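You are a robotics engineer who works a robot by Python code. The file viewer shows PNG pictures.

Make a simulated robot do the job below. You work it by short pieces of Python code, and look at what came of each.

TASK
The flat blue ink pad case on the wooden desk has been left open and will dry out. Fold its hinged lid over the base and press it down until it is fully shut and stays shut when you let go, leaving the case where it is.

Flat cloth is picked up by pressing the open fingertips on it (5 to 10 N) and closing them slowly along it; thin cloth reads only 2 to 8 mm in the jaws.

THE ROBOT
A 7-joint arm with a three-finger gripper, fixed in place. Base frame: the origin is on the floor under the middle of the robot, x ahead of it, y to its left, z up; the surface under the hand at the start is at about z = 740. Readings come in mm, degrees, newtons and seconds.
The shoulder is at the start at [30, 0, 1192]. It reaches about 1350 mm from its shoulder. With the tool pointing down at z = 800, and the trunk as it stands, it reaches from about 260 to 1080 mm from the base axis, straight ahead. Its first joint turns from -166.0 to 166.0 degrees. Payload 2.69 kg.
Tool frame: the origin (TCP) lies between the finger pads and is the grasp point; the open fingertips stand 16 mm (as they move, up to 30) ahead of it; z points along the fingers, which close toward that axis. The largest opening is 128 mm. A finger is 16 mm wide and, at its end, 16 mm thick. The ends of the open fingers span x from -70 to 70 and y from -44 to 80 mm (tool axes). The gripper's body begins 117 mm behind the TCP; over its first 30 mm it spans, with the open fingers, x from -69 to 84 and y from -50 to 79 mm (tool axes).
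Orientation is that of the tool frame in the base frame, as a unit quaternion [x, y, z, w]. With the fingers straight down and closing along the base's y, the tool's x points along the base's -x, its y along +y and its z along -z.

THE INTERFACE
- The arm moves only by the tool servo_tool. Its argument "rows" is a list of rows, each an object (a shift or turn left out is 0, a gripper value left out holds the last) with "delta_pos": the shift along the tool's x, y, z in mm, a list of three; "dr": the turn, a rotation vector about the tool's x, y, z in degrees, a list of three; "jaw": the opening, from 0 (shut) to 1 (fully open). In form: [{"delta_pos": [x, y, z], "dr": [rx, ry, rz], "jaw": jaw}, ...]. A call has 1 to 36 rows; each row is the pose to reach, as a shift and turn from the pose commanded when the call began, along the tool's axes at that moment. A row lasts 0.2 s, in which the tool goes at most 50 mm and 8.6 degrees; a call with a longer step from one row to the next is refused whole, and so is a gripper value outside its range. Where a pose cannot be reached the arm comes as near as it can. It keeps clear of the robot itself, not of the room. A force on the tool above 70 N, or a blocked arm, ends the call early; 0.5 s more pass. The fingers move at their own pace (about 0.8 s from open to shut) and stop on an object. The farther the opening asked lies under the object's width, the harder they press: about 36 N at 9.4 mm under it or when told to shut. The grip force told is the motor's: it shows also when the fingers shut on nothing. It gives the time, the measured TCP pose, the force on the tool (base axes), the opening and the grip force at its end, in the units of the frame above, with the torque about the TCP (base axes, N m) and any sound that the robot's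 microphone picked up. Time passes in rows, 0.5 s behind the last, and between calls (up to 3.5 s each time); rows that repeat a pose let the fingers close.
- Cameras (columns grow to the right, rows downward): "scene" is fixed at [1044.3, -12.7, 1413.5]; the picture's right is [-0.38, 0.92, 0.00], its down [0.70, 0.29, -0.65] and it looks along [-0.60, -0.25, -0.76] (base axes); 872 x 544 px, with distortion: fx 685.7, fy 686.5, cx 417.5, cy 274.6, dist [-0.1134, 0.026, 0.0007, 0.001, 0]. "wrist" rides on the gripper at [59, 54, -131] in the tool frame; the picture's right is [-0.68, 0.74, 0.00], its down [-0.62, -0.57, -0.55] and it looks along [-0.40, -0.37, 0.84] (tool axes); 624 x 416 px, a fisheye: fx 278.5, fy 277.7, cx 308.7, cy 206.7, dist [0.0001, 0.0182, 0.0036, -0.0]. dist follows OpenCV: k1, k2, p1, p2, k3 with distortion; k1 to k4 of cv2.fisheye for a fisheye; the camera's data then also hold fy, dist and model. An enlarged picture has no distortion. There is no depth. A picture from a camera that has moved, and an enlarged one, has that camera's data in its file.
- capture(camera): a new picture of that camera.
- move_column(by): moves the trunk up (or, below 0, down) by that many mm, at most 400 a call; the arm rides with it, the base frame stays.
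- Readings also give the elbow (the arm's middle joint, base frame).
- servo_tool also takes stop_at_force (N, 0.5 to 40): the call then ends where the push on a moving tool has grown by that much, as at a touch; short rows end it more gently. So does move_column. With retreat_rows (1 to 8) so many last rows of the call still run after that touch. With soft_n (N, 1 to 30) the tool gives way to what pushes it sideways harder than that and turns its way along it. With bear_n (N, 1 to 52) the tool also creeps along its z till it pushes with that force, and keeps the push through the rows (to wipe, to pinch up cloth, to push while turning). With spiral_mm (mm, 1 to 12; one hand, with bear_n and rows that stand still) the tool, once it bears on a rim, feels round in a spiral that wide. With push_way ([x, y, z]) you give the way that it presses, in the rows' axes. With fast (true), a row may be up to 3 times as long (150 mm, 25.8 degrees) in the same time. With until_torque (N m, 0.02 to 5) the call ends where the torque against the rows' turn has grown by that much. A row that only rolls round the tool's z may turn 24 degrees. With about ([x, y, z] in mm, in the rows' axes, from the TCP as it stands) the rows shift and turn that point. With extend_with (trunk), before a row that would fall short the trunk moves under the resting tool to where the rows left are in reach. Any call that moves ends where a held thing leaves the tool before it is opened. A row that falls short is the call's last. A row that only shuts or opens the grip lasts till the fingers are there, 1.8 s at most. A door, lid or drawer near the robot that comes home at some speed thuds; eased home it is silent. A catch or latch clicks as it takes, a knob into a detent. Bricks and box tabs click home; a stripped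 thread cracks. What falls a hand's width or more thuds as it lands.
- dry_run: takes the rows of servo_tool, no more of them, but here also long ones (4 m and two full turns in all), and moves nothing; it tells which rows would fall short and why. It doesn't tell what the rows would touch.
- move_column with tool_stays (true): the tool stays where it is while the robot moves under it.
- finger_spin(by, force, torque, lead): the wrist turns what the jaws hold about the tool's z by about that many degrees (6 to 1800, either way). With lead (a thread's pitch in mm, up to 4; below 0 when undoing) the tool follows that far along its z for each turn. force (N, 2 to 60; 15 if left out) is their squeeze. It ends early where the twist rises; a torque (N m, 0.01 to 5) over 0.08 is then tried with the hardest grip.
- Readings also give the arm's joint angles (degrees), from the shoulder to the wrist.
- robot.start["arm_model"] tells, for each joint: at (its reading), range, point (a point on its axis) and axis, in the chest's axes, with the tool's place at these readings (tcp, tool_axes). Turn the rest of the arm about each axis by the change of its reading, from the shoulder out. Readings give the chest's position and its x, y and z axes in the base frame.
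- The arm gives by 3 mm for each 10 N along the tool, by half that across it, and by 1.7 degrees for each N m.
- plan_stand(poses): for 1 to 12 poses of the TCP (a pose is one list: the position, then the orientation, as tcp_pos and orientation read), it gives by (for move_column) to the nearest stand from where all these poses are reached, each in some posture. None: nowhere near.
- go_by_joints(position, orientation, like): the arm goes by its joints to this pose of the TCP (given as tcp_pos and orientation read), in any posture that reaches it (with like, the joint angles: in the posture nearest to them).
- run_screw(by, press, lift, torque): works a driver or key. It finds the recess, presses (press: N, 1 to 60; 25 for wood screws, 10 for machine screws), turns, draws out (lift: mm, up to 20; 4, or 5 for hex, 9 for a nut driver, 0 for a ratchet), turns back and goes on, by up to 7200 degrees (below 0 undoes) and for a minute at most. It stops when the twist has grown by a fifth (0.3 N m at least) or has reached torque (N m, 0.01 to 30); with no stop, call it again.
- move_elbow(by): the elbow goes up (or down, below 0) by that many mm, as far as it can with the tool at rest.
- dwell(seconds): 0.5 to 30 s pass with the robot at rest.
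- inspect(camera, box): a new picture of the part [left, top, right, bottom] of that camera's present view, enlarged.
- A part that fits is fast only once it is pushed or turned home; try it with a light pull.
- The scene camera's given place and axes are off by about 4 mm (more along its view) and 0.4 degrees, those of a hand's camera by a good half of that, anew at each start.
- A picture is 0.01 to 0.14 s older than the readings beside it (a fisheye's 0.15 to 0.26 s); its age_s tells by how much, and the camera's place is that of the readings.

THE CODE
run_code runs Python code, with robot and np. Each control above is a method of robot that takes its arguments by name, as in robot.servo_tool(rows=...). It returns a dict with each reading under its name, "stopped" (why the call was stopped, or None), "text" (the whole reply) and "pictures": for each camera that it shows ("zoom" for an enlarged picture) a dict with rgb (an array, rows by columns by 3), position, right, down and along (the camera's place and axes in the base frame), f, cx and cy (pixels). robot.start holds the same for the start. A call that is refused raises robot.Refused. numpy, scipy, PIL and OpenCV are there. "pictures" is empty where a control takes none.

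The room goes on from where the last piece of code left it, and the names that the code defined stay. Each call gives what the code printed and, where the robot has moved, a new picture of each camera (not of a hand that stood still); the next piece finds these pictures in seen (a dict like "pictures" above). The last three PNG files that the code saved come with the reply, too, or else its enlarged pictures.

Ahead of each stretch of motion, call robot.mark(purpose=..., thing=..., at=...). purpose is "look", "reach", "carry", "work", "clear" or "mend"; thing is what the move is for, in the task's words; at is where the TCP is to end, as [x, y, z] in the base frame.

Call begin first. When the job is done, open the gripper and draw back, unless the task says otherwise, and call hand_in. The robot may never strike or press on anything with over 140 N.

Request:
begin()

```text
The code runs in /workdir/runs/start0.
time_s: 0.0
tcp_pos: [715.9, -222.5, 974.3]
orientation: [0.0, 1.0, 0.0, 0.001]
contact_force: [-0.1, 0.4, -0.4]
ft_torque: [0.0, 0.01, -0.01]
finger_gap: 128.0
grasp_force: 0.0
joint angles: [18.0, 19.6, 31.1, 85.4, 0.0, 43.9, -18.0]
elbow: [345.8, -104.0, 1591.0]
trunk travel left (down, up): [-139.0, 211.0]
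chest position: [-0.5, -0.5, 1191.3]
chest axes: [[1.0, -0.0002, -0.0001], [0.0002, 1.0, 0.0], [0.0001, 0.0, 1.0]]
at 0 s; pictures: scene, wrist
```

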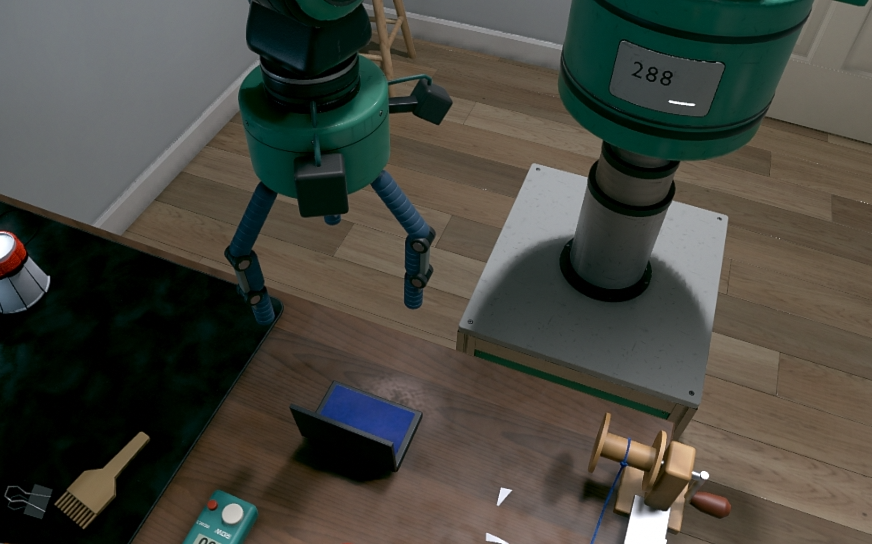

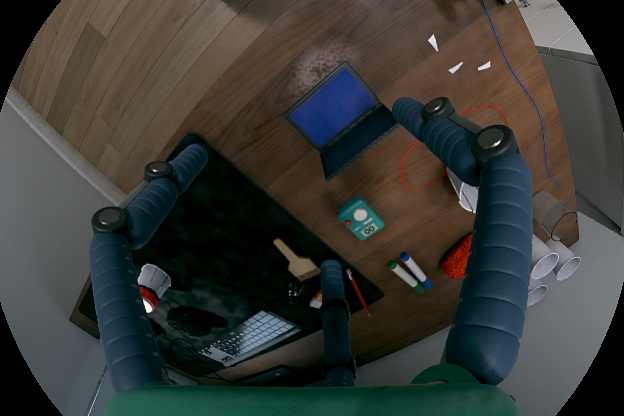

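```python
import numpy as np, cv2
from PIL import Image
s=robot.start
print(s.keys())
for k,p in s['pictures'].items():
    print(k,{a:b for a,b in p.items() if a!='rgb'})
print(s['arm_model'])
z1=robot.inspect(camera='scene',box=[275,365,445,490])
z2=robot.inspect(camera='wrist',box=[270,45,420,195])
for z,n in((z1,'a'),(z2,'b')):
    p=z['pictures']['zoom']
    print({a:b for a,b in p.items() if a!='rgb'},p['rgb'].shape)
    Image.fromarray(p['rgb']).save(n+'.png')
```

```text
dict_keys(['stopped', 'text', 'time_s', 'tcp_pos', 'orientation', 'contact_force', 'ft_torque', 'finger_gap', 'grasp_force', 'joint angles', 'elbow', 'trunk travel left (down, up)', 'chest position', 'chest axes', 'pictures', 'arm_model'])
scene {'position': array([1044.3,  -12.7, 1413.5]), 'right': array([-0.3807,  0.9247,  0.    ]), 'down': array([ 0.7023,  0.2891, -0.6505]), 'along': array([-0.6015, -0.2476, -0.7595]), 'f': 685.7, 'cx': 417.5, 'cy': 274.6, 'fy': 686.5, 'dist': array([-0.1134,  0.026 ,  0.0007,  0.001 ,  0.    ]), 'model': 'radial', 'age_s': 0.079}
wrist {'position': array([ 655.4, -168.2, 1104.9]), 'right': array([ 6.772e-01,  7.357e-01, -7.000e-04]), 'down': array([ 0.6147, -0.5654,  0.5499]), 'along': array([ 0.4043, -0.3729, -0.8352]), 'f': 278.5, 'cx': 308.7, 'cy': 206.7, 'fy': 277.7, 'dist': array([ 0.0001,  0.0182,  0.0036, -0.    ]), 'model': 'fisheye', 'age_s': 0.219}
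{'at': [17.98, 19.6, 31.15, 85.35, -0.01, 43.9, -17.97], 'range': [[-164.0, 164.0], [-84.0, 118.0], [-26.0, 95.0], [2.0, 147.0], [-164.0, 164.0], [-115.0, 115.0], [-172.0, 172.0]], 'point': [[29.9, 0.0, -177.7], [29.9, 0.0, 0.3], [117.8, -28.5, 259.9], [347.8, -103.2, 399.5], [486.1, -148.1, 313.4], [714.3, -222.1, 64.1], [714.3, -222.1, -5.9]], 'axis': [[0.0001, 0.0, -1.0], [0.3087, 0.9512, 0.0], [0.3087, 0.9512, 0.0], [0.3087, 0.9512, 0.0], [0.6596, -0.2141, -0.7205], [0.3087, 0.9512, -0.0001], [0.0001, -0.0001, -1.0]], 'slides': [False, False, False, False, False, False, False], 'tcp': [714.3, -222.1, -215.9], 'tool_axes': [[-1.0, 0.0002, -0.0001], [0.0002, 1.0, -0.0001], [0.0001, -0.0001, -1.0]]}
{'position': array([1044.3,  -12.7, 1413.5]), 'right': array([-0.3807,  0.9247,  0.    ]), 'down': array([ 0.7023,  0.2891, -0.6505]), 'along': array([-0.6015, -0.2476, -0.7595]), 'f': 2916.2, 'cx': 685.0, 'cy': -384.7, 'age_s': 0.079} (545, 872, 3)
{'position': array([ 655.4, -168.2, 1104.9]), 'right': array([ 6.772e-01,  7.357e-01, -7.000e-04]), 'down': array([ 0.6147, -0.5654,  0.5499]), 'along': array([ 0.4043, -0.3729, -0.8352]), 'f': 951.1, 'cx': 158.9, 'cy': 664.0, 'age_s': 0.219} (624, 624, 3)
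at 0 s; pictures: a.png, b.png
```

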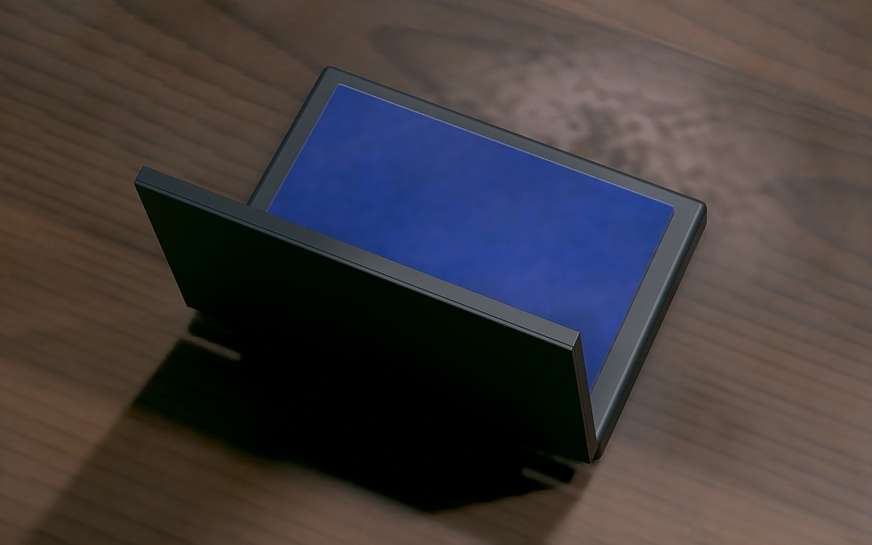

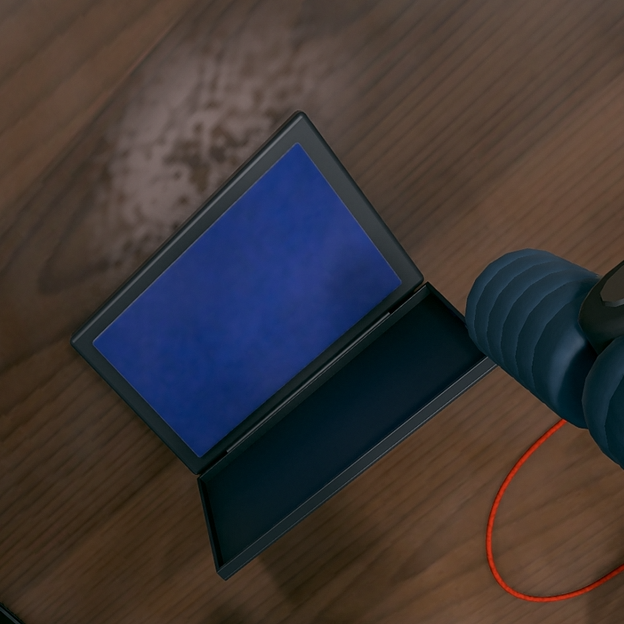

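```python
A=z1['pictures']['zoom'];B=z2['pictures']['zoom']
def ray(p,uv):
    d=p['along']+p['right']*(uv[0]-p['cx'])/p['f']+p['down']*(uv[1]-p['cy'])/p['f']
    return np.array(p['position']),d/np.linalg.norm(d)
def tri(*pu):
    M=np.zeros((3,3));b=np.zeros(3);R=[]
    for p,uv in pu:
        o,d=ray(p,uv);P=np.eye(3)-np.outer(d,d);M+=P;b+=P@o;R.append((o,P))
    x=np.linalg.solve(M,b)
    return x.round(1),[round(float(np.linalg.norm(P@(x-o))),1) for o,P in R]
def onz(p,uv,z):
    o,d=ray(p,uv);return (o+d*(z-o[2])/d[2]).round(1)
for n,a,b in [('base f-',(328,67),(71,342)),('base f+',(706,204),(301,111)),('pad f-',(339,84),(93,343)),('pad f+',(674,207),(298,142)),('lid top in -',(143,166),(218,573)),('lid top out -',(135,183),(225,581))]:
    print(n,tri((A,a),(B,b)))
for z in (750,755):
  print(z)
  for uv in [(71,342),(301,111),(424,279),(196,477),(93,343),(298,142),(402,283),(199,458)]: print(uv,onz(B,uv,z))
  for uv in [(328,67),(706,204),(187,305),(590,463)]: print('A',uv,onz(A,uv,z))
z3=robot.inspect(camera='scene',box=[350,400,440,485])
z4=robot.inspect(camera='wrist',box=[300,120,370,190])
for z,n in((z3,'a'),(z4,'b')):
    p=z['pictures']['zoom']
    Image.fromarray((255*(p['rgb']/255.)**0.55).astype('uint8')).save(n+'.png')
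```

```text
base f- (array([ 701.6, -254.8,  752.7]), [0.6, 0.6])
base f+ (array([ 700.7, -148.2,  751.8]), [0.1, 0.1])
pad f- (array([ 706.8, -248.5,  756. ]), [0.7, 0.7])
pad f+ (array([ 706.5, -154.6,  755.5]), [0.2, 0.2])
lid top in - (array([ 778.3, -255.6,  823.9]), [0.9, 0.9])
lid top out - (array([ 782.5, -255.8,  823. ]), [0.6, 0.6])
750
(71, 342) [ 701.8 -254.9  750. ]
(301, 111) [ 700.9 -148.   750. ]
(424, 279) [ 770.9 -147.7  750. ]
(196, 477) [ 772.  -255.9  750. ]
(93, 343) [ 707.5 -249.2  750. ]
(298, 142) [ 707.2 -154.2  750. ]
(402, 283) [ 766.7 -154.2  750. ]
(199, 458) [ 766.9 -249.8  750. ]
A (328, 67) [ 700.2 -256.4  750. ]
A (706, 204) [ 699.8 -148.7  750. ]
A (187, 305) [ 775.2 -257.6  750. ]
A (590, 463) [ 775.  -148.2  750. ]
755
(71, 342) [ 701.2 -253.7  755. ]
(301, 111) [ 700.3 -148.3  755. ]
(424, 279) [ 769.2 -148.   755. ]
(196, 477) [ 770.3 -254.6  755. ]
(93, 343) [ 706.8 -248.1  755. ]
(298, 142) [ 706.5 -154.3  755. ]
(402, 283) [ 765.2 -154.4  755. ]
(199, 458) [ 765.3 -248.6  755. ]
A (328, 67) [ 702.8 -254.6  755. ]
A (706, 204) [ 702.4 -147.7  755. ]
A (187, 305) [ 777.3 -255.8  755. ]
A (590, 463) [ 777.1 -147.2  755. ]
at 0 s; pictures: a.png, b.png
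```

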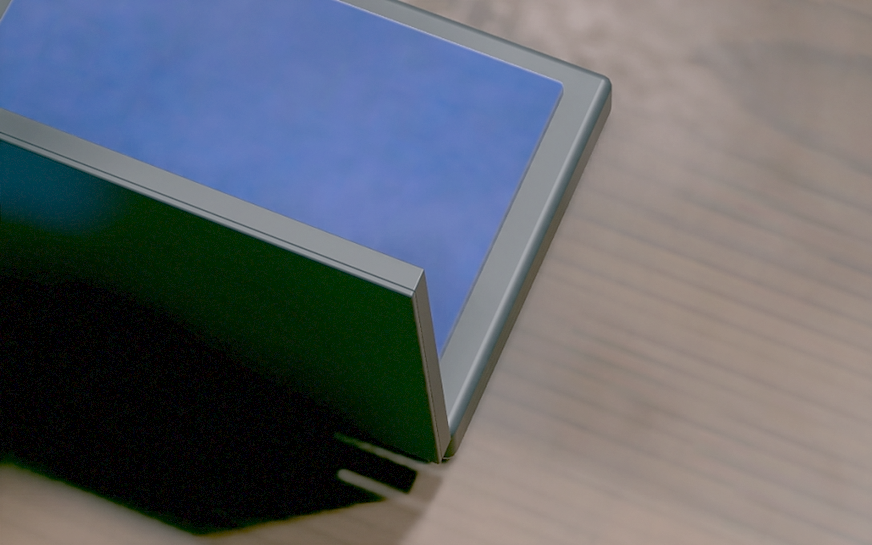

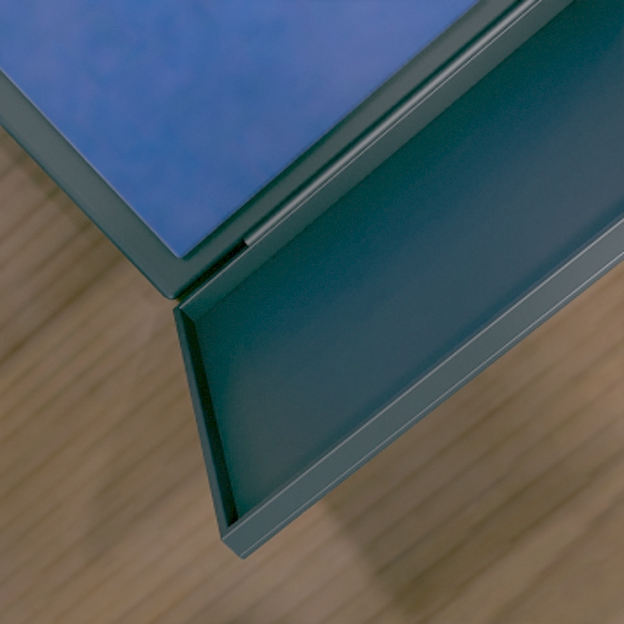

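```python
from scipy.spatial.transform import Rotation as Rot
cmd=np.array(s['tcp_pos'],float); R0=Rot.from_quat(s['orientation']).as_matrix()
def mkrows(pts,jaw=None):
    rows=[]
    for i,p in enumerate(pts):
        r={'delta_pos':[float(v) for v in R0.T@(np.array(p)-cmd)]}
        if jaw is not None: r['jaw']=float(jaw[i] if hasattr(jaw,'__len__') else jaw)
        rows.append(r)
    return rows
P0=cmd.copy();P3=np.array([814,-197,836.]);P1=P0+[55,14,-20];P2=P3+[0,0,75]
N=14
t=np.arange(1,N+1)/N;t=t*t*(3-2*t)
pts=[(1-u)**3*P0+3*u*(1-u)**2*P1+3*u*u*(1-u)*P2+u**3*P3 for u in t]
print(np.round(pts))
rows=mkrows(pts,0.0)
d=robot.dry_run(rows=rows);print(d['text'])
```

```text
[[ 718. -222.  973.]
 [ 725. -220.  971.]
 [ 735. -218.  966.]
 [ 747. -215.  960.]
 [ 760. -211.  951.]
 [ 773. -208.  939.]
 [ 786. -204.  926.]
 [ 796. -202.  910.]
 [ 804. -200.  894.]
 [ 809. -198.  877.]
 [ 812. -197.  861.]
 [ 814. -197.  848.]
 [ 814. -197.  839.]
 [ 814. -197.  836.]]
every row is in reach
at 0 s; pictures: scene, wrist
```

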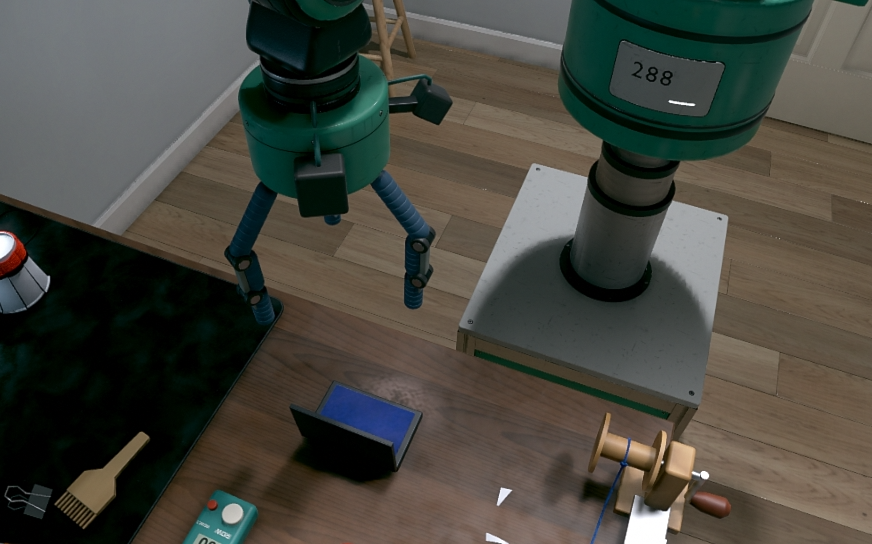

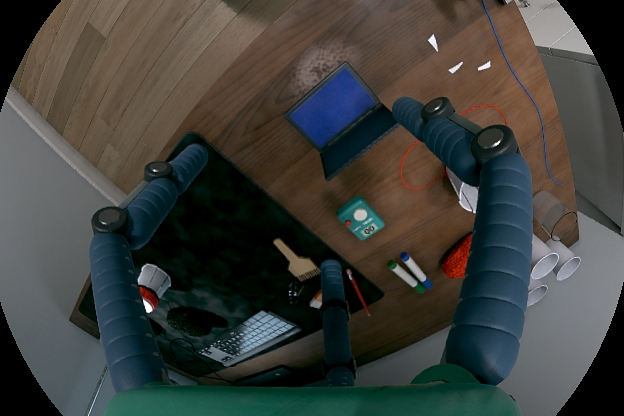

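```python
robot.mark(purpose='reach',thing='hinged lid of the ink pad case',at=P3.tolist())
r=robot.servo_tool(rows=rows);print(r['text']);cmd=P3.copy()
```

```text
time_s: 3.2
tcp_pos: [811.8, -196.0, 836.5]
orientation: [0.0, 1.0, -0.001, 0.001]
contact_force: [0.7, -1.0, 0.1]
ft_torque: [0.01, -0.02, 0.0]
finger_gap: 2.3
grasp_force: 36.0
joint angles: [14.1, 37.4, 30.5, 71.3, -0.2, 40.7, -14.0]
elbow: [455.2, -109.7, 1472.4]
joints allow a turn about the tool's z of: [180.0, -150.0]
trunk travel left (down, up): [-139.0, 211.0]
chest position: [-0.5, -0.5, 1191.3]
chest axes: [[1.0, -0.0002, -0.0001], [0.0002, 1.0, 0.0], [0.0001, 0.0, 1.0]]
at 3 s; pictures: scene, wrist
```

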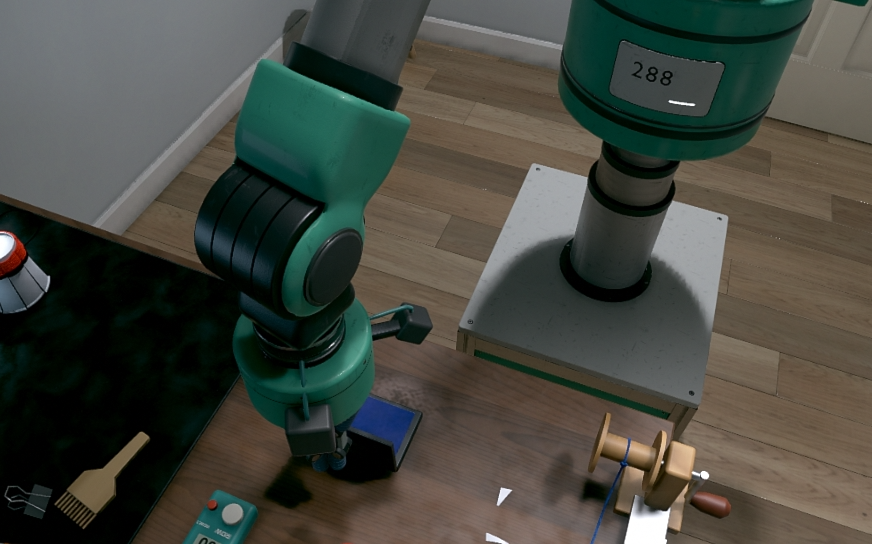

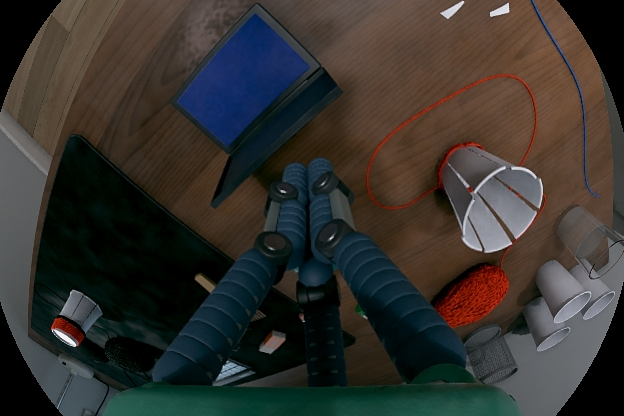

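```python
z5=robot.inspect(camera='scene',box=[285,400,435,495])
z6=robot.inspect(camera='wrist',box=[155,0,375,220])
z7=robot.inspect(camera='wrist',box=[255,140,365,250])
for z,n in((z5,'a'),(z6,'b'),(z7,'c')):
    p=z['pictures']['zoom']
    print({a:b for a,b in p.items() if a!='rgb'},p['rgb'].shape)
    Image.fromarray((255*(p['rgb']/255.)**0.6).astype('uint8')).save(n+'.png')
```

```text
{'position': array([1044.3,  -12.7, 1413.5]), 'right': array([-0.3807,  0.9247,  0.    ]), 'down': array([ 0.7023,  0.2891, -0.6505]), 'along': array([-0.6015, -0.2476, -0.7595]), 'f': 3814.4, 'cx': 761.7, 'cy': -699.1, 'age_s': 0.049} (545, 872, 3)
{'position': array([ 752.6, -142.8,  965.7]), 'right': array([ 0.6762,  0.7366, -0.0032]), 'down': array([ 0.6165, -0.5636,  0.5497]), 'along': array([ 0.4031, -0.3737, -0.8354]), 'f': 570.9, 'cx': 446.5, 'cy': 593.5, 'age_s': 0.222} (624, 624, 3)
{'position': array([ 752.6, -142.8,  965.7]), 'right': array([ 0.6762,  0.7366, -0.0032]), 'down': array([ 0.6165, -0.5636,  0.5497]), 'along': array([ 0.4031, -0.3737, -0.8354]), 'f': 1529.4, 'cx': 304.2, 'cy': 379.9, 'age_s': 0.222} (624, 624, 3)
at 3 s; pictures: a.png, b.png, c.png
```

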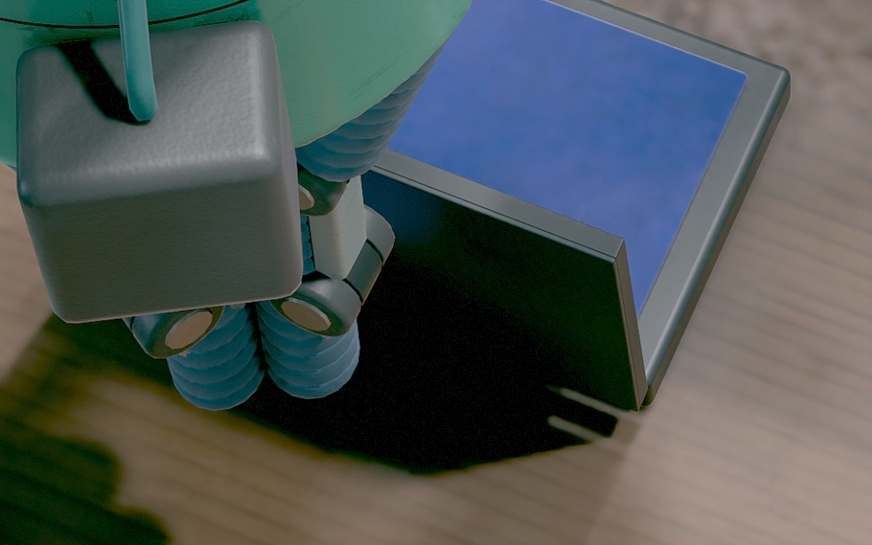

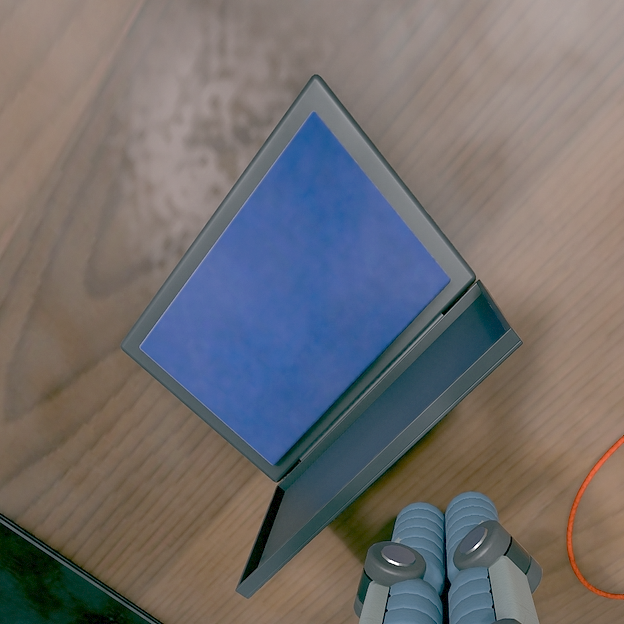

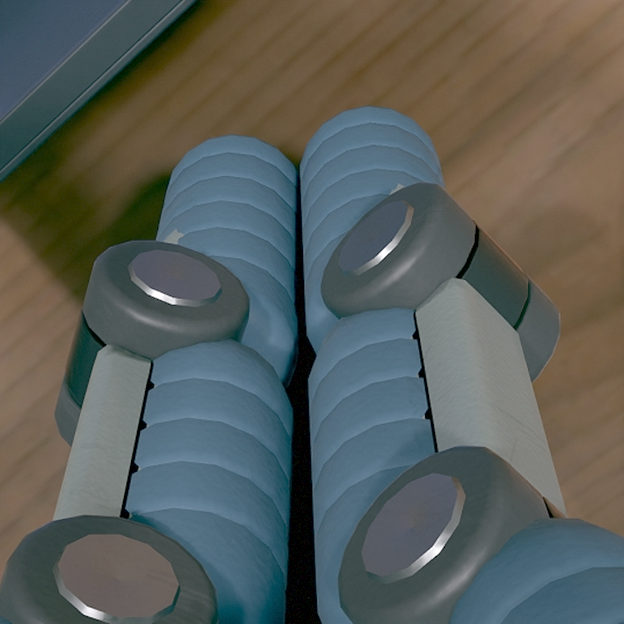

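```python
C=z5['pictures']['zoom'];D=z6['pictures']['zoom'];E=z7['pictures']['zoom']
print('tip +y centre',tri((C,(311,353)),(E,(371,176))))
for z in (812,816,820,824):
    print(z,onz(C,(311,353),z),onz(C,(216,364),z),onz(E,(371,176),z),onz(E,(232,200),z))
print('pad f-',tri((A,(339,84)),(B,(93,343)),(D,(139,347))))
print('pad f+',tri((A,(674,207)),(B,(298,142)),(D,(314,111))))
print('pad b+',tri((B,(402,283)),(D,(451,281))))
print('pad b-',tri((B,(199,458)),(D,(273,466))))
print('lid top in -',tri((A,(143,166)),(B,(218,573)),(D,(236,590))))
print('lid top out -',tri((A,(135,183)),(B,(225,581)),(D,(247,599))))
print('lid top in +',tri((A,(580,333)),(D,(511,329))))
print('lid top out +',tri((A,(573,349)),(D,(523,343))))
print('base f-',tri((A,(328,67)),(B,(71,342)),(D,(122,348))))
print('base f+',tri((A,(706,204)),(B,(301,111)),(D,(316,74))))
print('hinge-',tri((B,(227,450)),(D,(301,459))),'hinge+',tri((B,(390,312)),(D,(442,313))))
```

```text
tip +y centre (array([ 812., -189.,  812.]), [1.1, 1.1])
812 [ 811.9 -190.2  812. ] [ 819.7 -204.1  812. ] [ 811.9 -187.9  812. ] [ 803.6 -201.2  812. ]
816 [ 813.4 -189.   816. ] [ 821.2 -202.8  816. ] [ 810.3 -186.7  816. ] [ 802.3 -199.7  816. ]
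820 [ 815.  -187.9  820. ] [ 822.7 -201.5  820. ] [ 808.8 -185.5  820. ] [ 801.  -198.2  820. ]
824 [ 816.5 -186.7  824. ] [ 824.2 -200.3  824. ] [ 807.2 -184.3  824. ] [ 799.6 -196.7  824. ]
pad f- (array([ 707. , -248.3,  754.4]), [1.6, 0.1, 1.5])
pad f+ (array([ 707. , -154.3,  755.2]), [0.7, 0.6, 1.1])
pad b+ (array([ 766. , -154.1,  752.1]), [0.2, 0.2])
pad b- (array([ 766.4, -249.4,  750.2]), [0.5, 0.5])
lid top in - (array([ 778.4, -255.3,  821.9]), [2.0, 0.5, 1.9])
lid top out - (array([ 782.6, -255.5,  821.4]), [1.5, 0.4, 1.6])
lid top in + (array([ 778. , -146.9,  823.5]), [0.3, 0.3])
lid top out + (array([ 782.1, -146.8,  823.7]), [0.3, 0.3])
base f- (array([ 701.9, -254.7,  750.9]), [1.6, 0.2, 1.7])
base f+ (array([ 701.3, -148. ,  751.4]), [0.7, 0.6, 1.2])
hinge- (array([ 772.1, -239.8,  748.2]), [0.3, 0.3]) hinge+ (array([ 771. , -162.8,  752.7]), [0.3, 0.3])
at 3 s; pictures: none, as the robot has not moved
```

```python
cmd=np.array([812.5,-196.3,836.3])
H=np.array([771.,752.])
def tcp_at(th,sd=60,n=13):
    a=np.radians(th);u=np.array([-np.cos(a),np.sin(a)]);nr=np.array([np.sin(a),np.cos(a)])
    c=H+sd*u+n*nr
    return np.array([c[0]+8.2,-197.,c[1]+23])
pts=[cmd+(tcp_at(96,61)-cmd)*f for f in (0.3,0.7,1.0)]+[tcp_at(th,61) for th in np.arange(93,56,-4)]
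print(np.round(pts,1))
robot.mark(purpose='work',thing='hinged lid of the ink pad case',at=pts[-1].tolist())
r=robot.servo_tool(rows=mkrows(pts),stop_at_force=8);print(r['text'])
if not r['stopped']: cmd=pts[-1].copy()
```

```text
[[ 808.3 -196.5  835.7]
 [ 802.7 -196.8  834.9]
 [ 798.5 -197.   834.3]
 [ 795.4 -197.   835.2]
 [ 791.1 -197.   836.2]
 [ 786.8 -197.   836.9]
 [ 782.5 -197.   837.3]
 [ 778.1 -197.   837.4]
 [ 773.8 -197.   837.1]
 [ 769.5 -197.   836.6]
 [ 765.2 -197.   835.8]
 [ 761.  -197.   834.7]
 [ 756.9 -197.   833.2]]
time_s: 6.4
tcp_pos: [755.7, -197.7, 833.1]
orientation: [0.0, 1.0, -0.001, 0.001]
contact_force: [-0.6, -0.9, 0.5]
ft_torque: [-0.02, -0.04, 0.0]
finger_gap: 2.3
grasp_force: 36.2
joint angles: [15.2, 31.9, 33.8, 78.1, -0.2, 36.1, -15.1]
elbow: [428.7, -110.7, 1499.5]
joints allow a turn about the tool's z of: [180.0, -150.0]
trunk travel left (down, up): [-139.0, 211.0]
chest position: [-0.6, -0.5, 1191.3]
chest axes: [[1.0, -0.0002, 0.0], [0.0002, 1.0, 0.0], [0.0, 0.0, 1.0]]
at 7 s; pictures: scene, wrist
```

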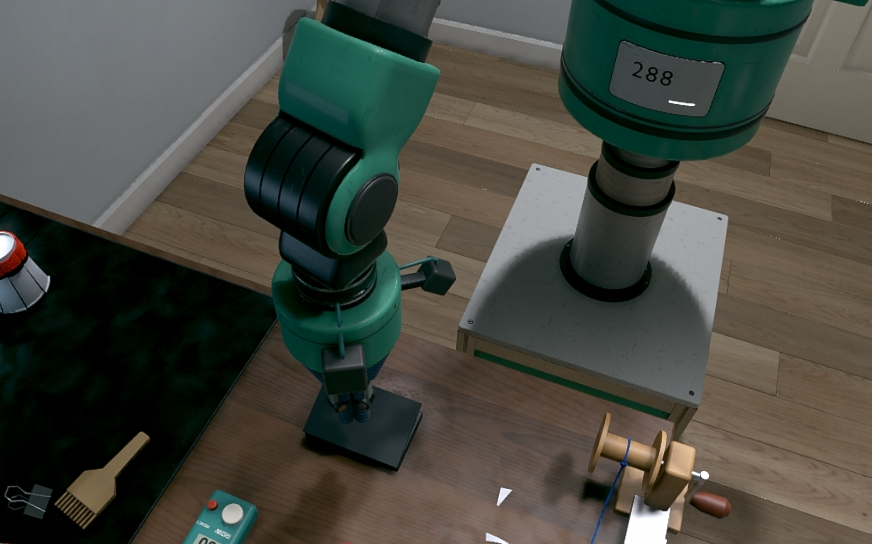

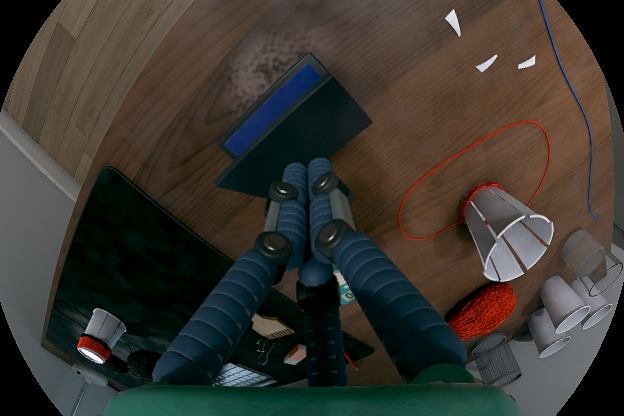

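```python
z8=robot.inspect(camera='scene',box=[285,380,435,480])
z9=robot.inspect(camera='wrist',box=[195,35,395,235])
for z,n in((z8,'a'),(z9,'b')):
    p=z['pictures']['zoom'];print(z['text'])
    Image.fromarray((255*(p['rgb']/255.)**0.6).astype('uint8')).save(n+'.png')
```

```text
5.31 times; it has an f, cx and cy of its own
2.58 times; it has an f, cx and cy of its own
at 7 s; pictures: a.png, b.png
```

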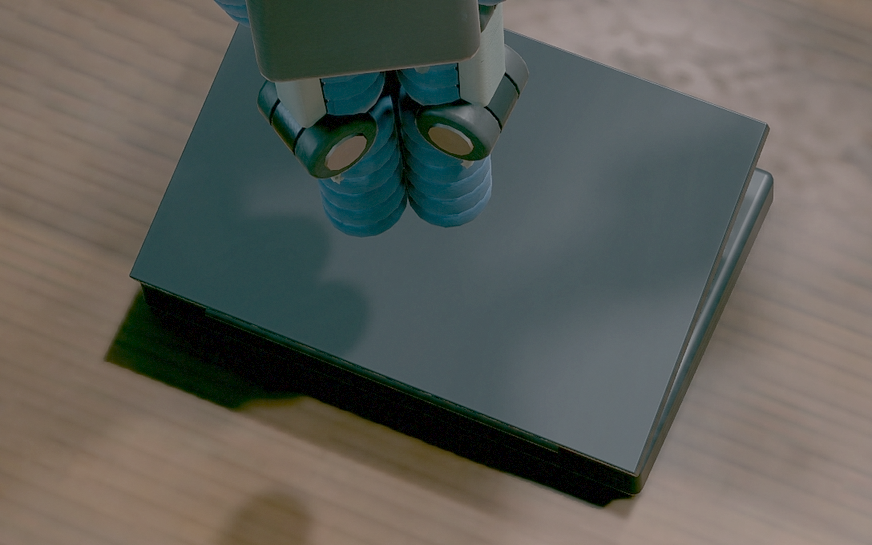

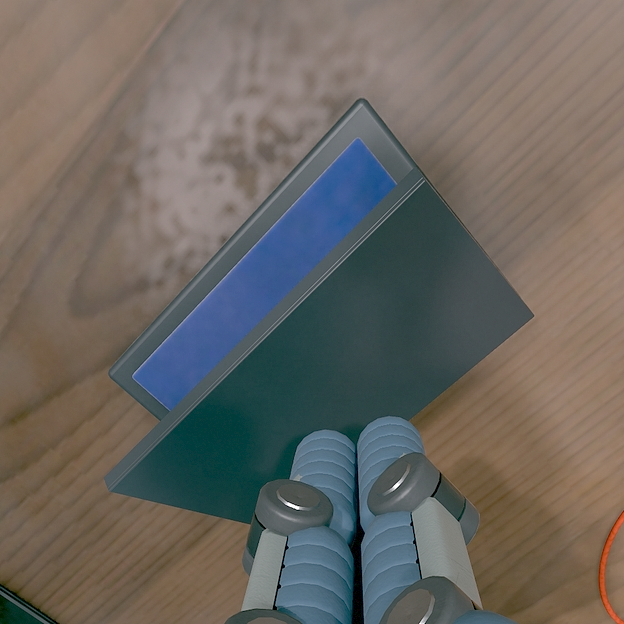

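```python
P0=cmd.copy();P3=np.array([718,-200,802.]);P1=P0+[-16,-1,-5];P2=P3+[1,0,14]
N=7
t=np.arange(1,N+1)/N;t=t*t*(3-2*t)
pts=[(1-u)**3*P0+3*u*(1-u)**2*P1+3*u*u*(1-u)*P2+u**3*P3 for u in t]
robot.mark(purpose='work',thing='hinged lid of the ink pad case',at=P3.tolist())
r=robot.servo_tool(rows=mkrows(pts));print(r['text'])
if not r['stopped']: cmd=pts[-1].copy()
z10=robot.inspect(camera='scene',box=[295,375,435,475])
z11=robot.inspect(camera='wrist',box=[215,45,415,245])
for z,n in((z10,'a'),(z11,'b')):
    p=z['pictures']['zoom']
    Image.fromarray((255*(p['rgb']/255.)**0.6).astype('uint8')).save(n+'.png')
```

```text
time_s: 8.3
tcp_pos: [716.8, -200.1, 803.1]
orientation: [0.0, 1.0, -0.001, 0.001]
contact_force: [0.3, -0.2, -0.3]
ft_torque: [-0.01, 0.04, 0.0]
finger_gap: 2.3
grasp_force: 35.7
joint angles: [16.2, 30.7, 36.5, 81.4, -0.2, 31.3, -16.0]
elbow: [425.2, -112.9, 1496.8]
joints allow a turn about the tool's z of: [180.0, -150.0]
trunk travel left (down, up): [-139.0, 211.0]
chest position: [-0.5, -0.5, 1191.3]
chest axes: [[1.0, -0.0002, -0.0001], [0.0002, 1.0, 0.0], [0.0001, 0.0, 1.0]]
at 8 s; pictures: scene, wrist, a.png, b.png
```

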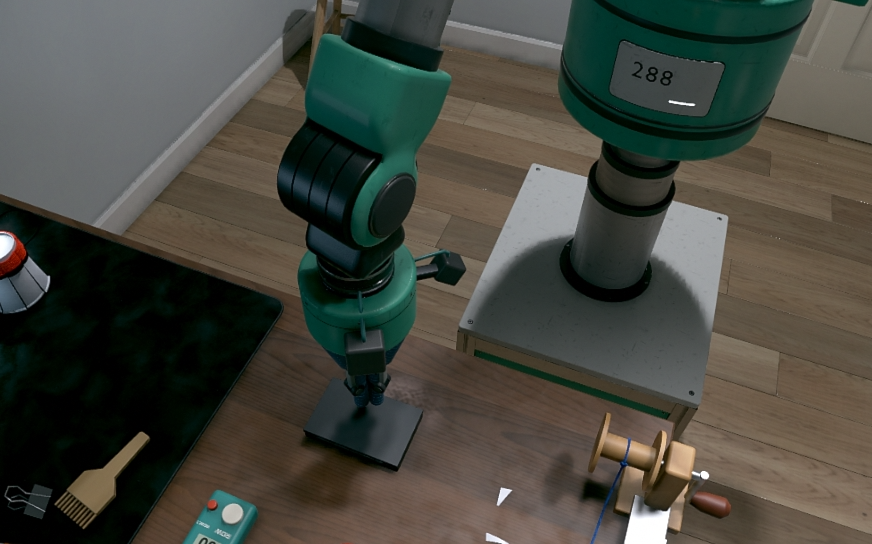

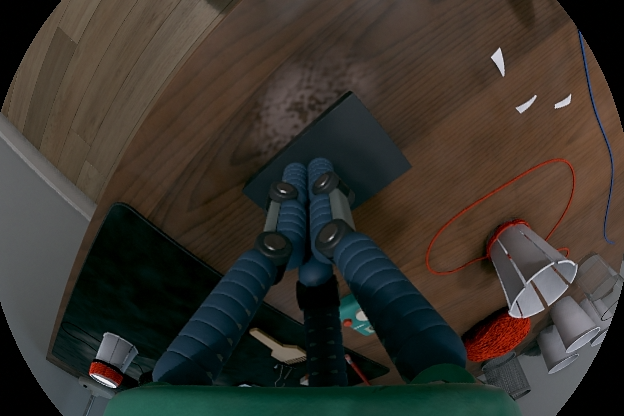

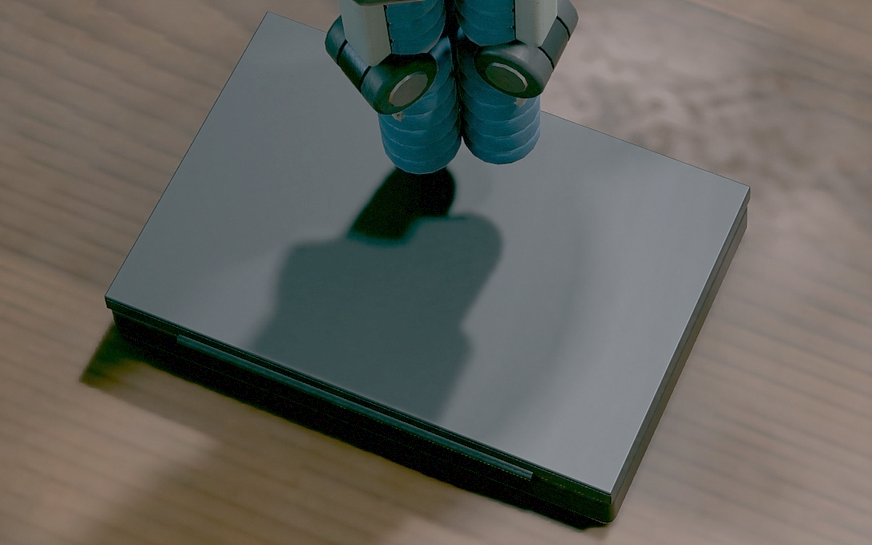

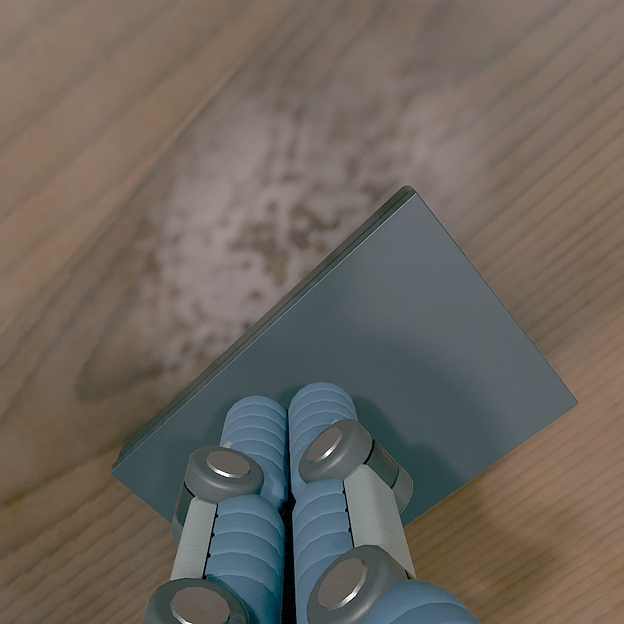

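```python
F=z10['pictures']['zoom'];G=z11['pictures']['zoom']
print('f+',tri((F,(749,187)),(G,(415,192))),'b+',tri((F,(610,493)),(G,(578,403))),'f-',tri((F,(267,12)),(G,(111,472))))
zb=robot.inspect(camera='scene',box=[385,400,435,475])['pictures']['zoom']
pts=[cmd+[0,0,-dz] for dz in [3,6,8]+list(np.arange(9.2,23,1.2))]
robot.mark(purpose='work',thing='hinged lid of the ink pad case',at=[718,-200,787])
r=robot.servo_tool(rows=mkrows(pts),stop_at_force=12);print(r['text'])
za=robot.inspect(camera='scene',box=[385,400,435,475])['pictures']['zoom']
z12=robot.inspect(camera='wrist',box=[215,45,415,245])['pictures']['zoom']
g=lambda p:(255*(p['rgb']/255.)**0.55).astype('uint8')
Image.fromarray(np.vstack([g(zb),g(za)])).save('a.png');Image.fromarray(g(z12)).save('b.png')
```

```text
f+ (array([ 699.7, -147.4,  756.5]), [0.7, 0.7]) b+ (array([ 770.1, -147.4,  755.1]), [0.8, 0.8]) f- (array([ 700.1, -255.7,  754.7]), [2.1, 2.1])
time_s: 11.5
tcp_pos: [717.3, -200.3, 782.2]
orientation: [0.0, 1.0, -0.001, 0.001]
contact_force: [-1.9, 0.8, 5.8]
ft_torque: [0.01, 0.04, 0.03]
finger_gap: 2.3
grasp_force: 32.9
joint angles: [16.2, 32.3, 37.0, 80.5, -0.2, 30.2, -16.1]
elbow: [432.7, -116.7, 1480.9]
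joints allow a turn about the tool's z of: [180.0, -150.0]
trunk travel left (down, up): [-139.0, 211.0]
chest position: [-0.8, -0.4, 1191.3]
chest axes: [[1.0, -0.0002, 0.0002], [0.0002, 1.0, -0.0001], [-0.0002, 0.0001, 1.0]]
at 12 s; pictures: scene, wrist, a.png, b.png
```

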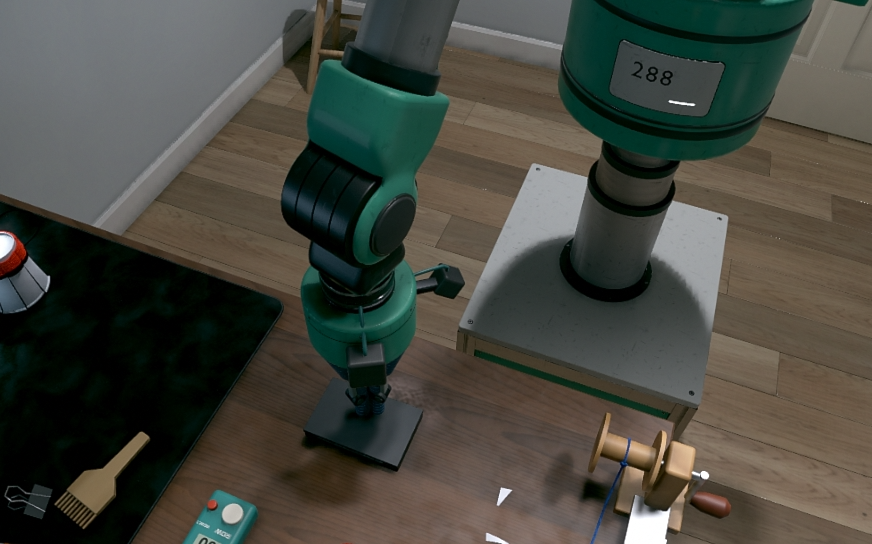

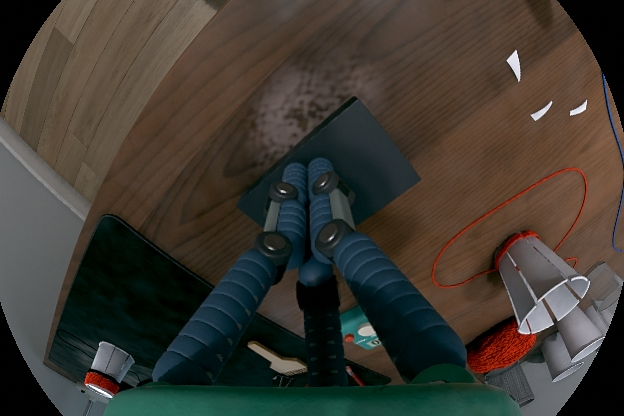

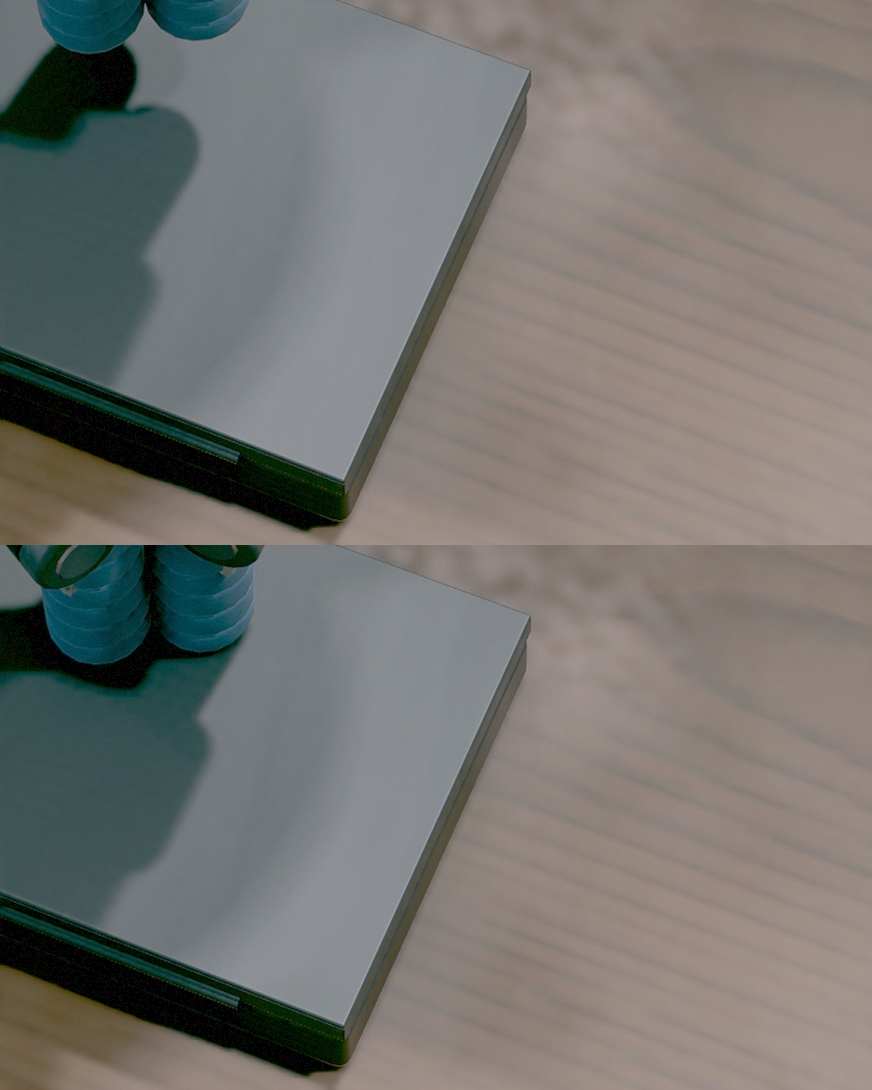

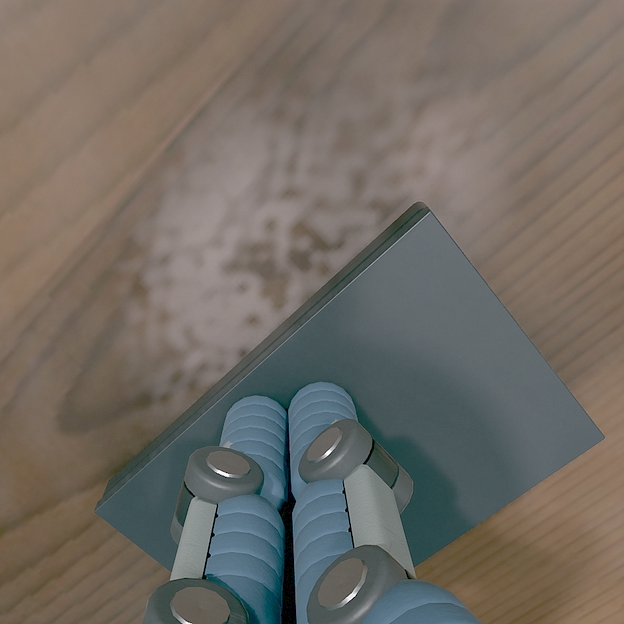

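```python
cmd=pts[-1].copy()
pts=[cmd+[0,0,-dz] for dz in (1,2,3,4,5)]
robot.mark(purpose='work',thing='hinged lid of the ink pad case',at=[718,-200,780])
r=robot.servo_tool(rows=mkrows(pts),stop_at_force=22);print(r['text'])
if not r['stopped']: cmd=pts[-1].copy()
zc=robot.inspect(camera='scene',box=[385,400,435,475])['pictures']['zoom']
z13=robot.inspect(camera='wrist',box=[215,45,415,245])['pictures']['zoom']
Image.fromarray(np.vstack([g(za),g(zc)])).save('a.png');Image.fromarray(g(z13)).save('b.png')
```

```text
time_s: 12.7
tcp_pos: [717.5, -200.4, 781.8]
orientation: [0.0, 1.0, -0.001, 0.001]
contact_force: [-4.9, 2.7, 16.8]
ft_torque: [0.11, 0.09, 0.07]
finger_gap: 2.3
grasp_force: 32.8
joint angles: [16.2, 32.5, 36.9, 80.4, -0.2, 30.2, -16.0]
elbow: [436.9, -120.5, 1476.1]
joints allow a turn about the tool's z of: [180.0, -150.0]
trunk travel left (down, up): [-139.0, 211.0]
chest position: [-1.1, -0.8, 1191.0]
chest axes: [[1.0, -0.0002, 0.0007], [0.0002, 1.0, -0.0002], [-0.0007, 0.0002, 1.0]]
at 13 s; pictures: scene, wrist, a.png, b.png
```

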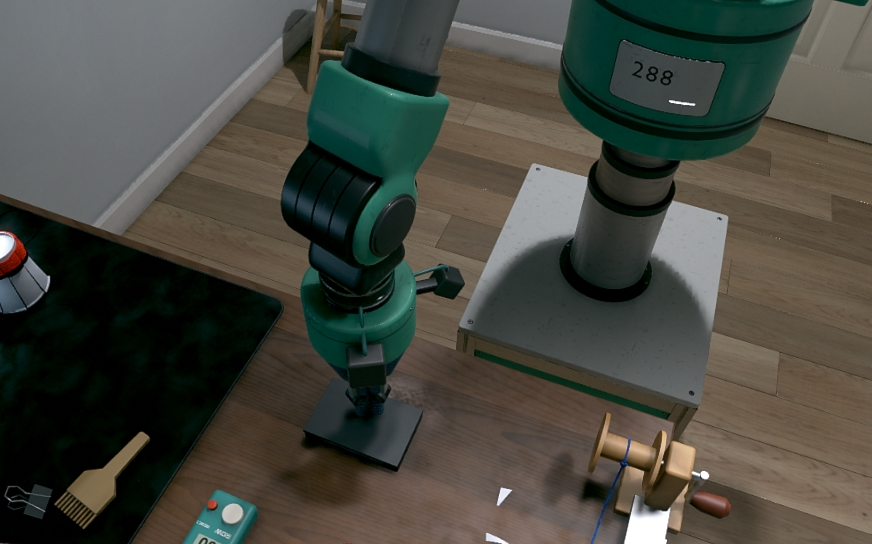

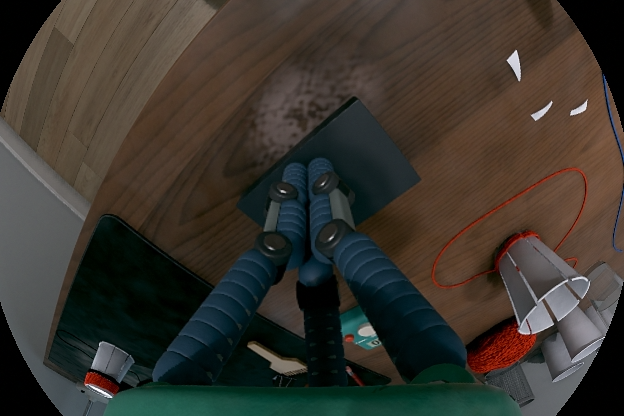

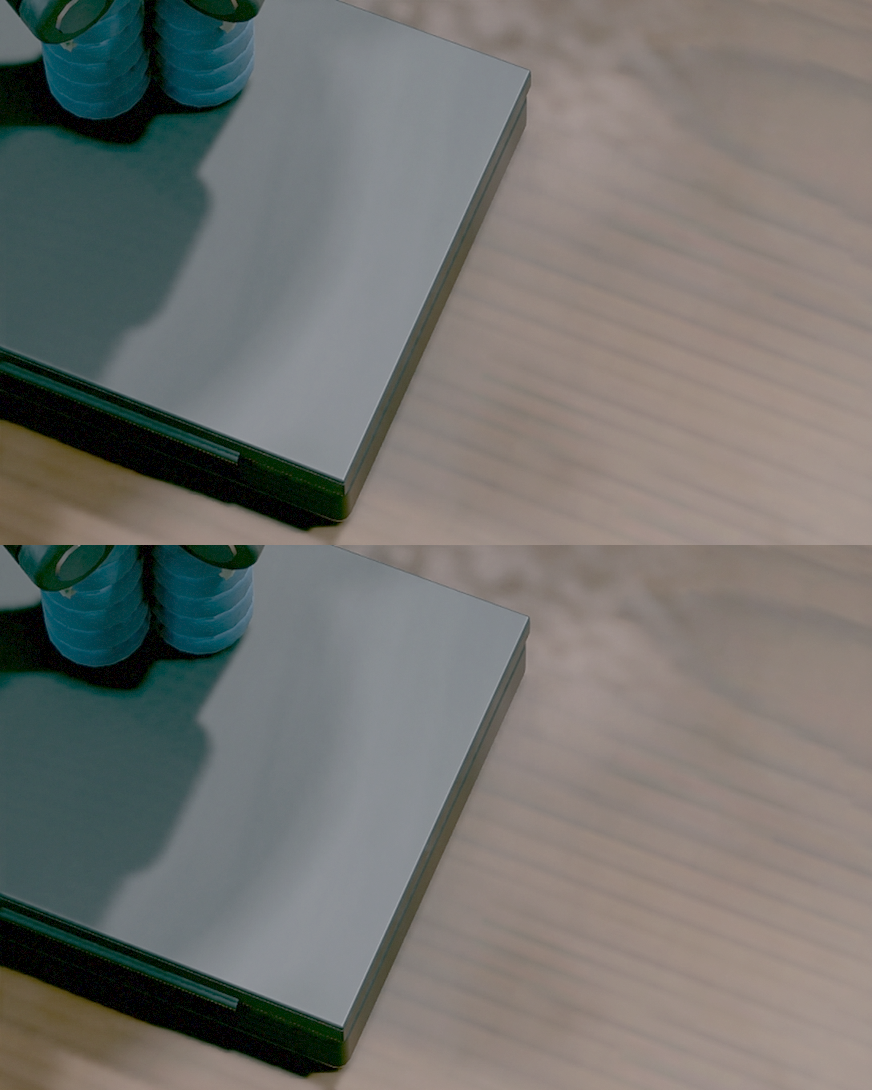

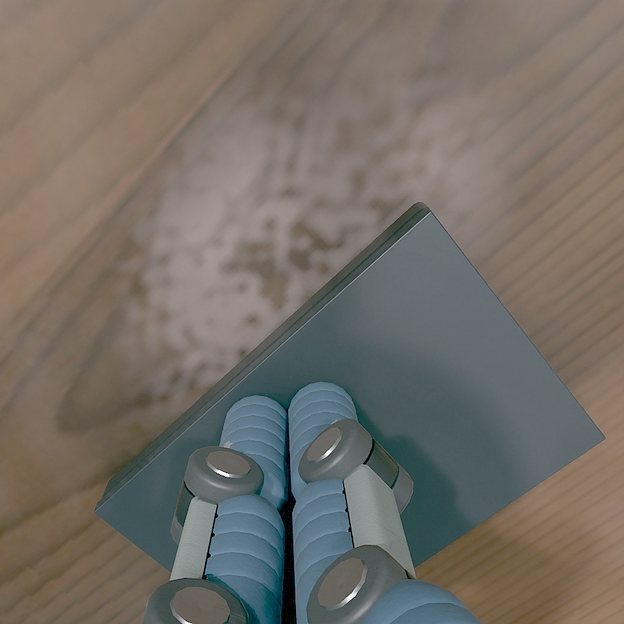

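```python
print(r.keys())
q1=robot.inspect(camera='scene',box=[405,402,437,426])['pictures']['zoom']
q2=robot.inspect(camera='scene',box=[382,450,414,474])['pictures']['zoom']
q3=robot.inspect(camera='wrist',box=[325,85,375,135])['pictures']['zoom']
q4=robot.inspect(camera='wrist',box=[228,165,278,215])['pictures']['zoom']
Image.fromarray(np.vstack([g(q1),g(q2)])).save('a.png');Image.fromarray(np.hstack([g(q3),g(q4)])).save('b.png')
# rectify the +y side face
def proj(p,X):
    d=X-np.array(p['position']);zz=d@p['along']
    return (p['cx']+p['f']*(d@p['right'])/zz).astype('f4'),(p['cy']+p['f']*(d@p['down'])/zz).astype('f4')
xs=np.arange(690,780,0.1);zs=np.arange(765,732,-0.1)
X=np.stack(np.broadcast_arrays(xs[None,:],-147.0,zs[:,None]),-1)
ims=[cv2.remap(g(p),*proj(p,X),cv2.INTER_CUBIC) for p in (z3['pictures']['zoom'],zb,zc)]
Image.fromarray(np.vstack(ims)).save('c.png')
```

```text
dict_keys(['stopped', 'text', 'time_s', 'tcp_pos', 'orientation', 'contact_force', 'ft_torque', 'finger_gap', 'grasp_force', 'joint angles', 'elbow', "joints allow a turn about the tool's z of", 'trunk travel left (down, up)', 'chest position', 'chest axes', 'pictures'])
at 13 s; pictures: a.png, b.png, c.png
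```

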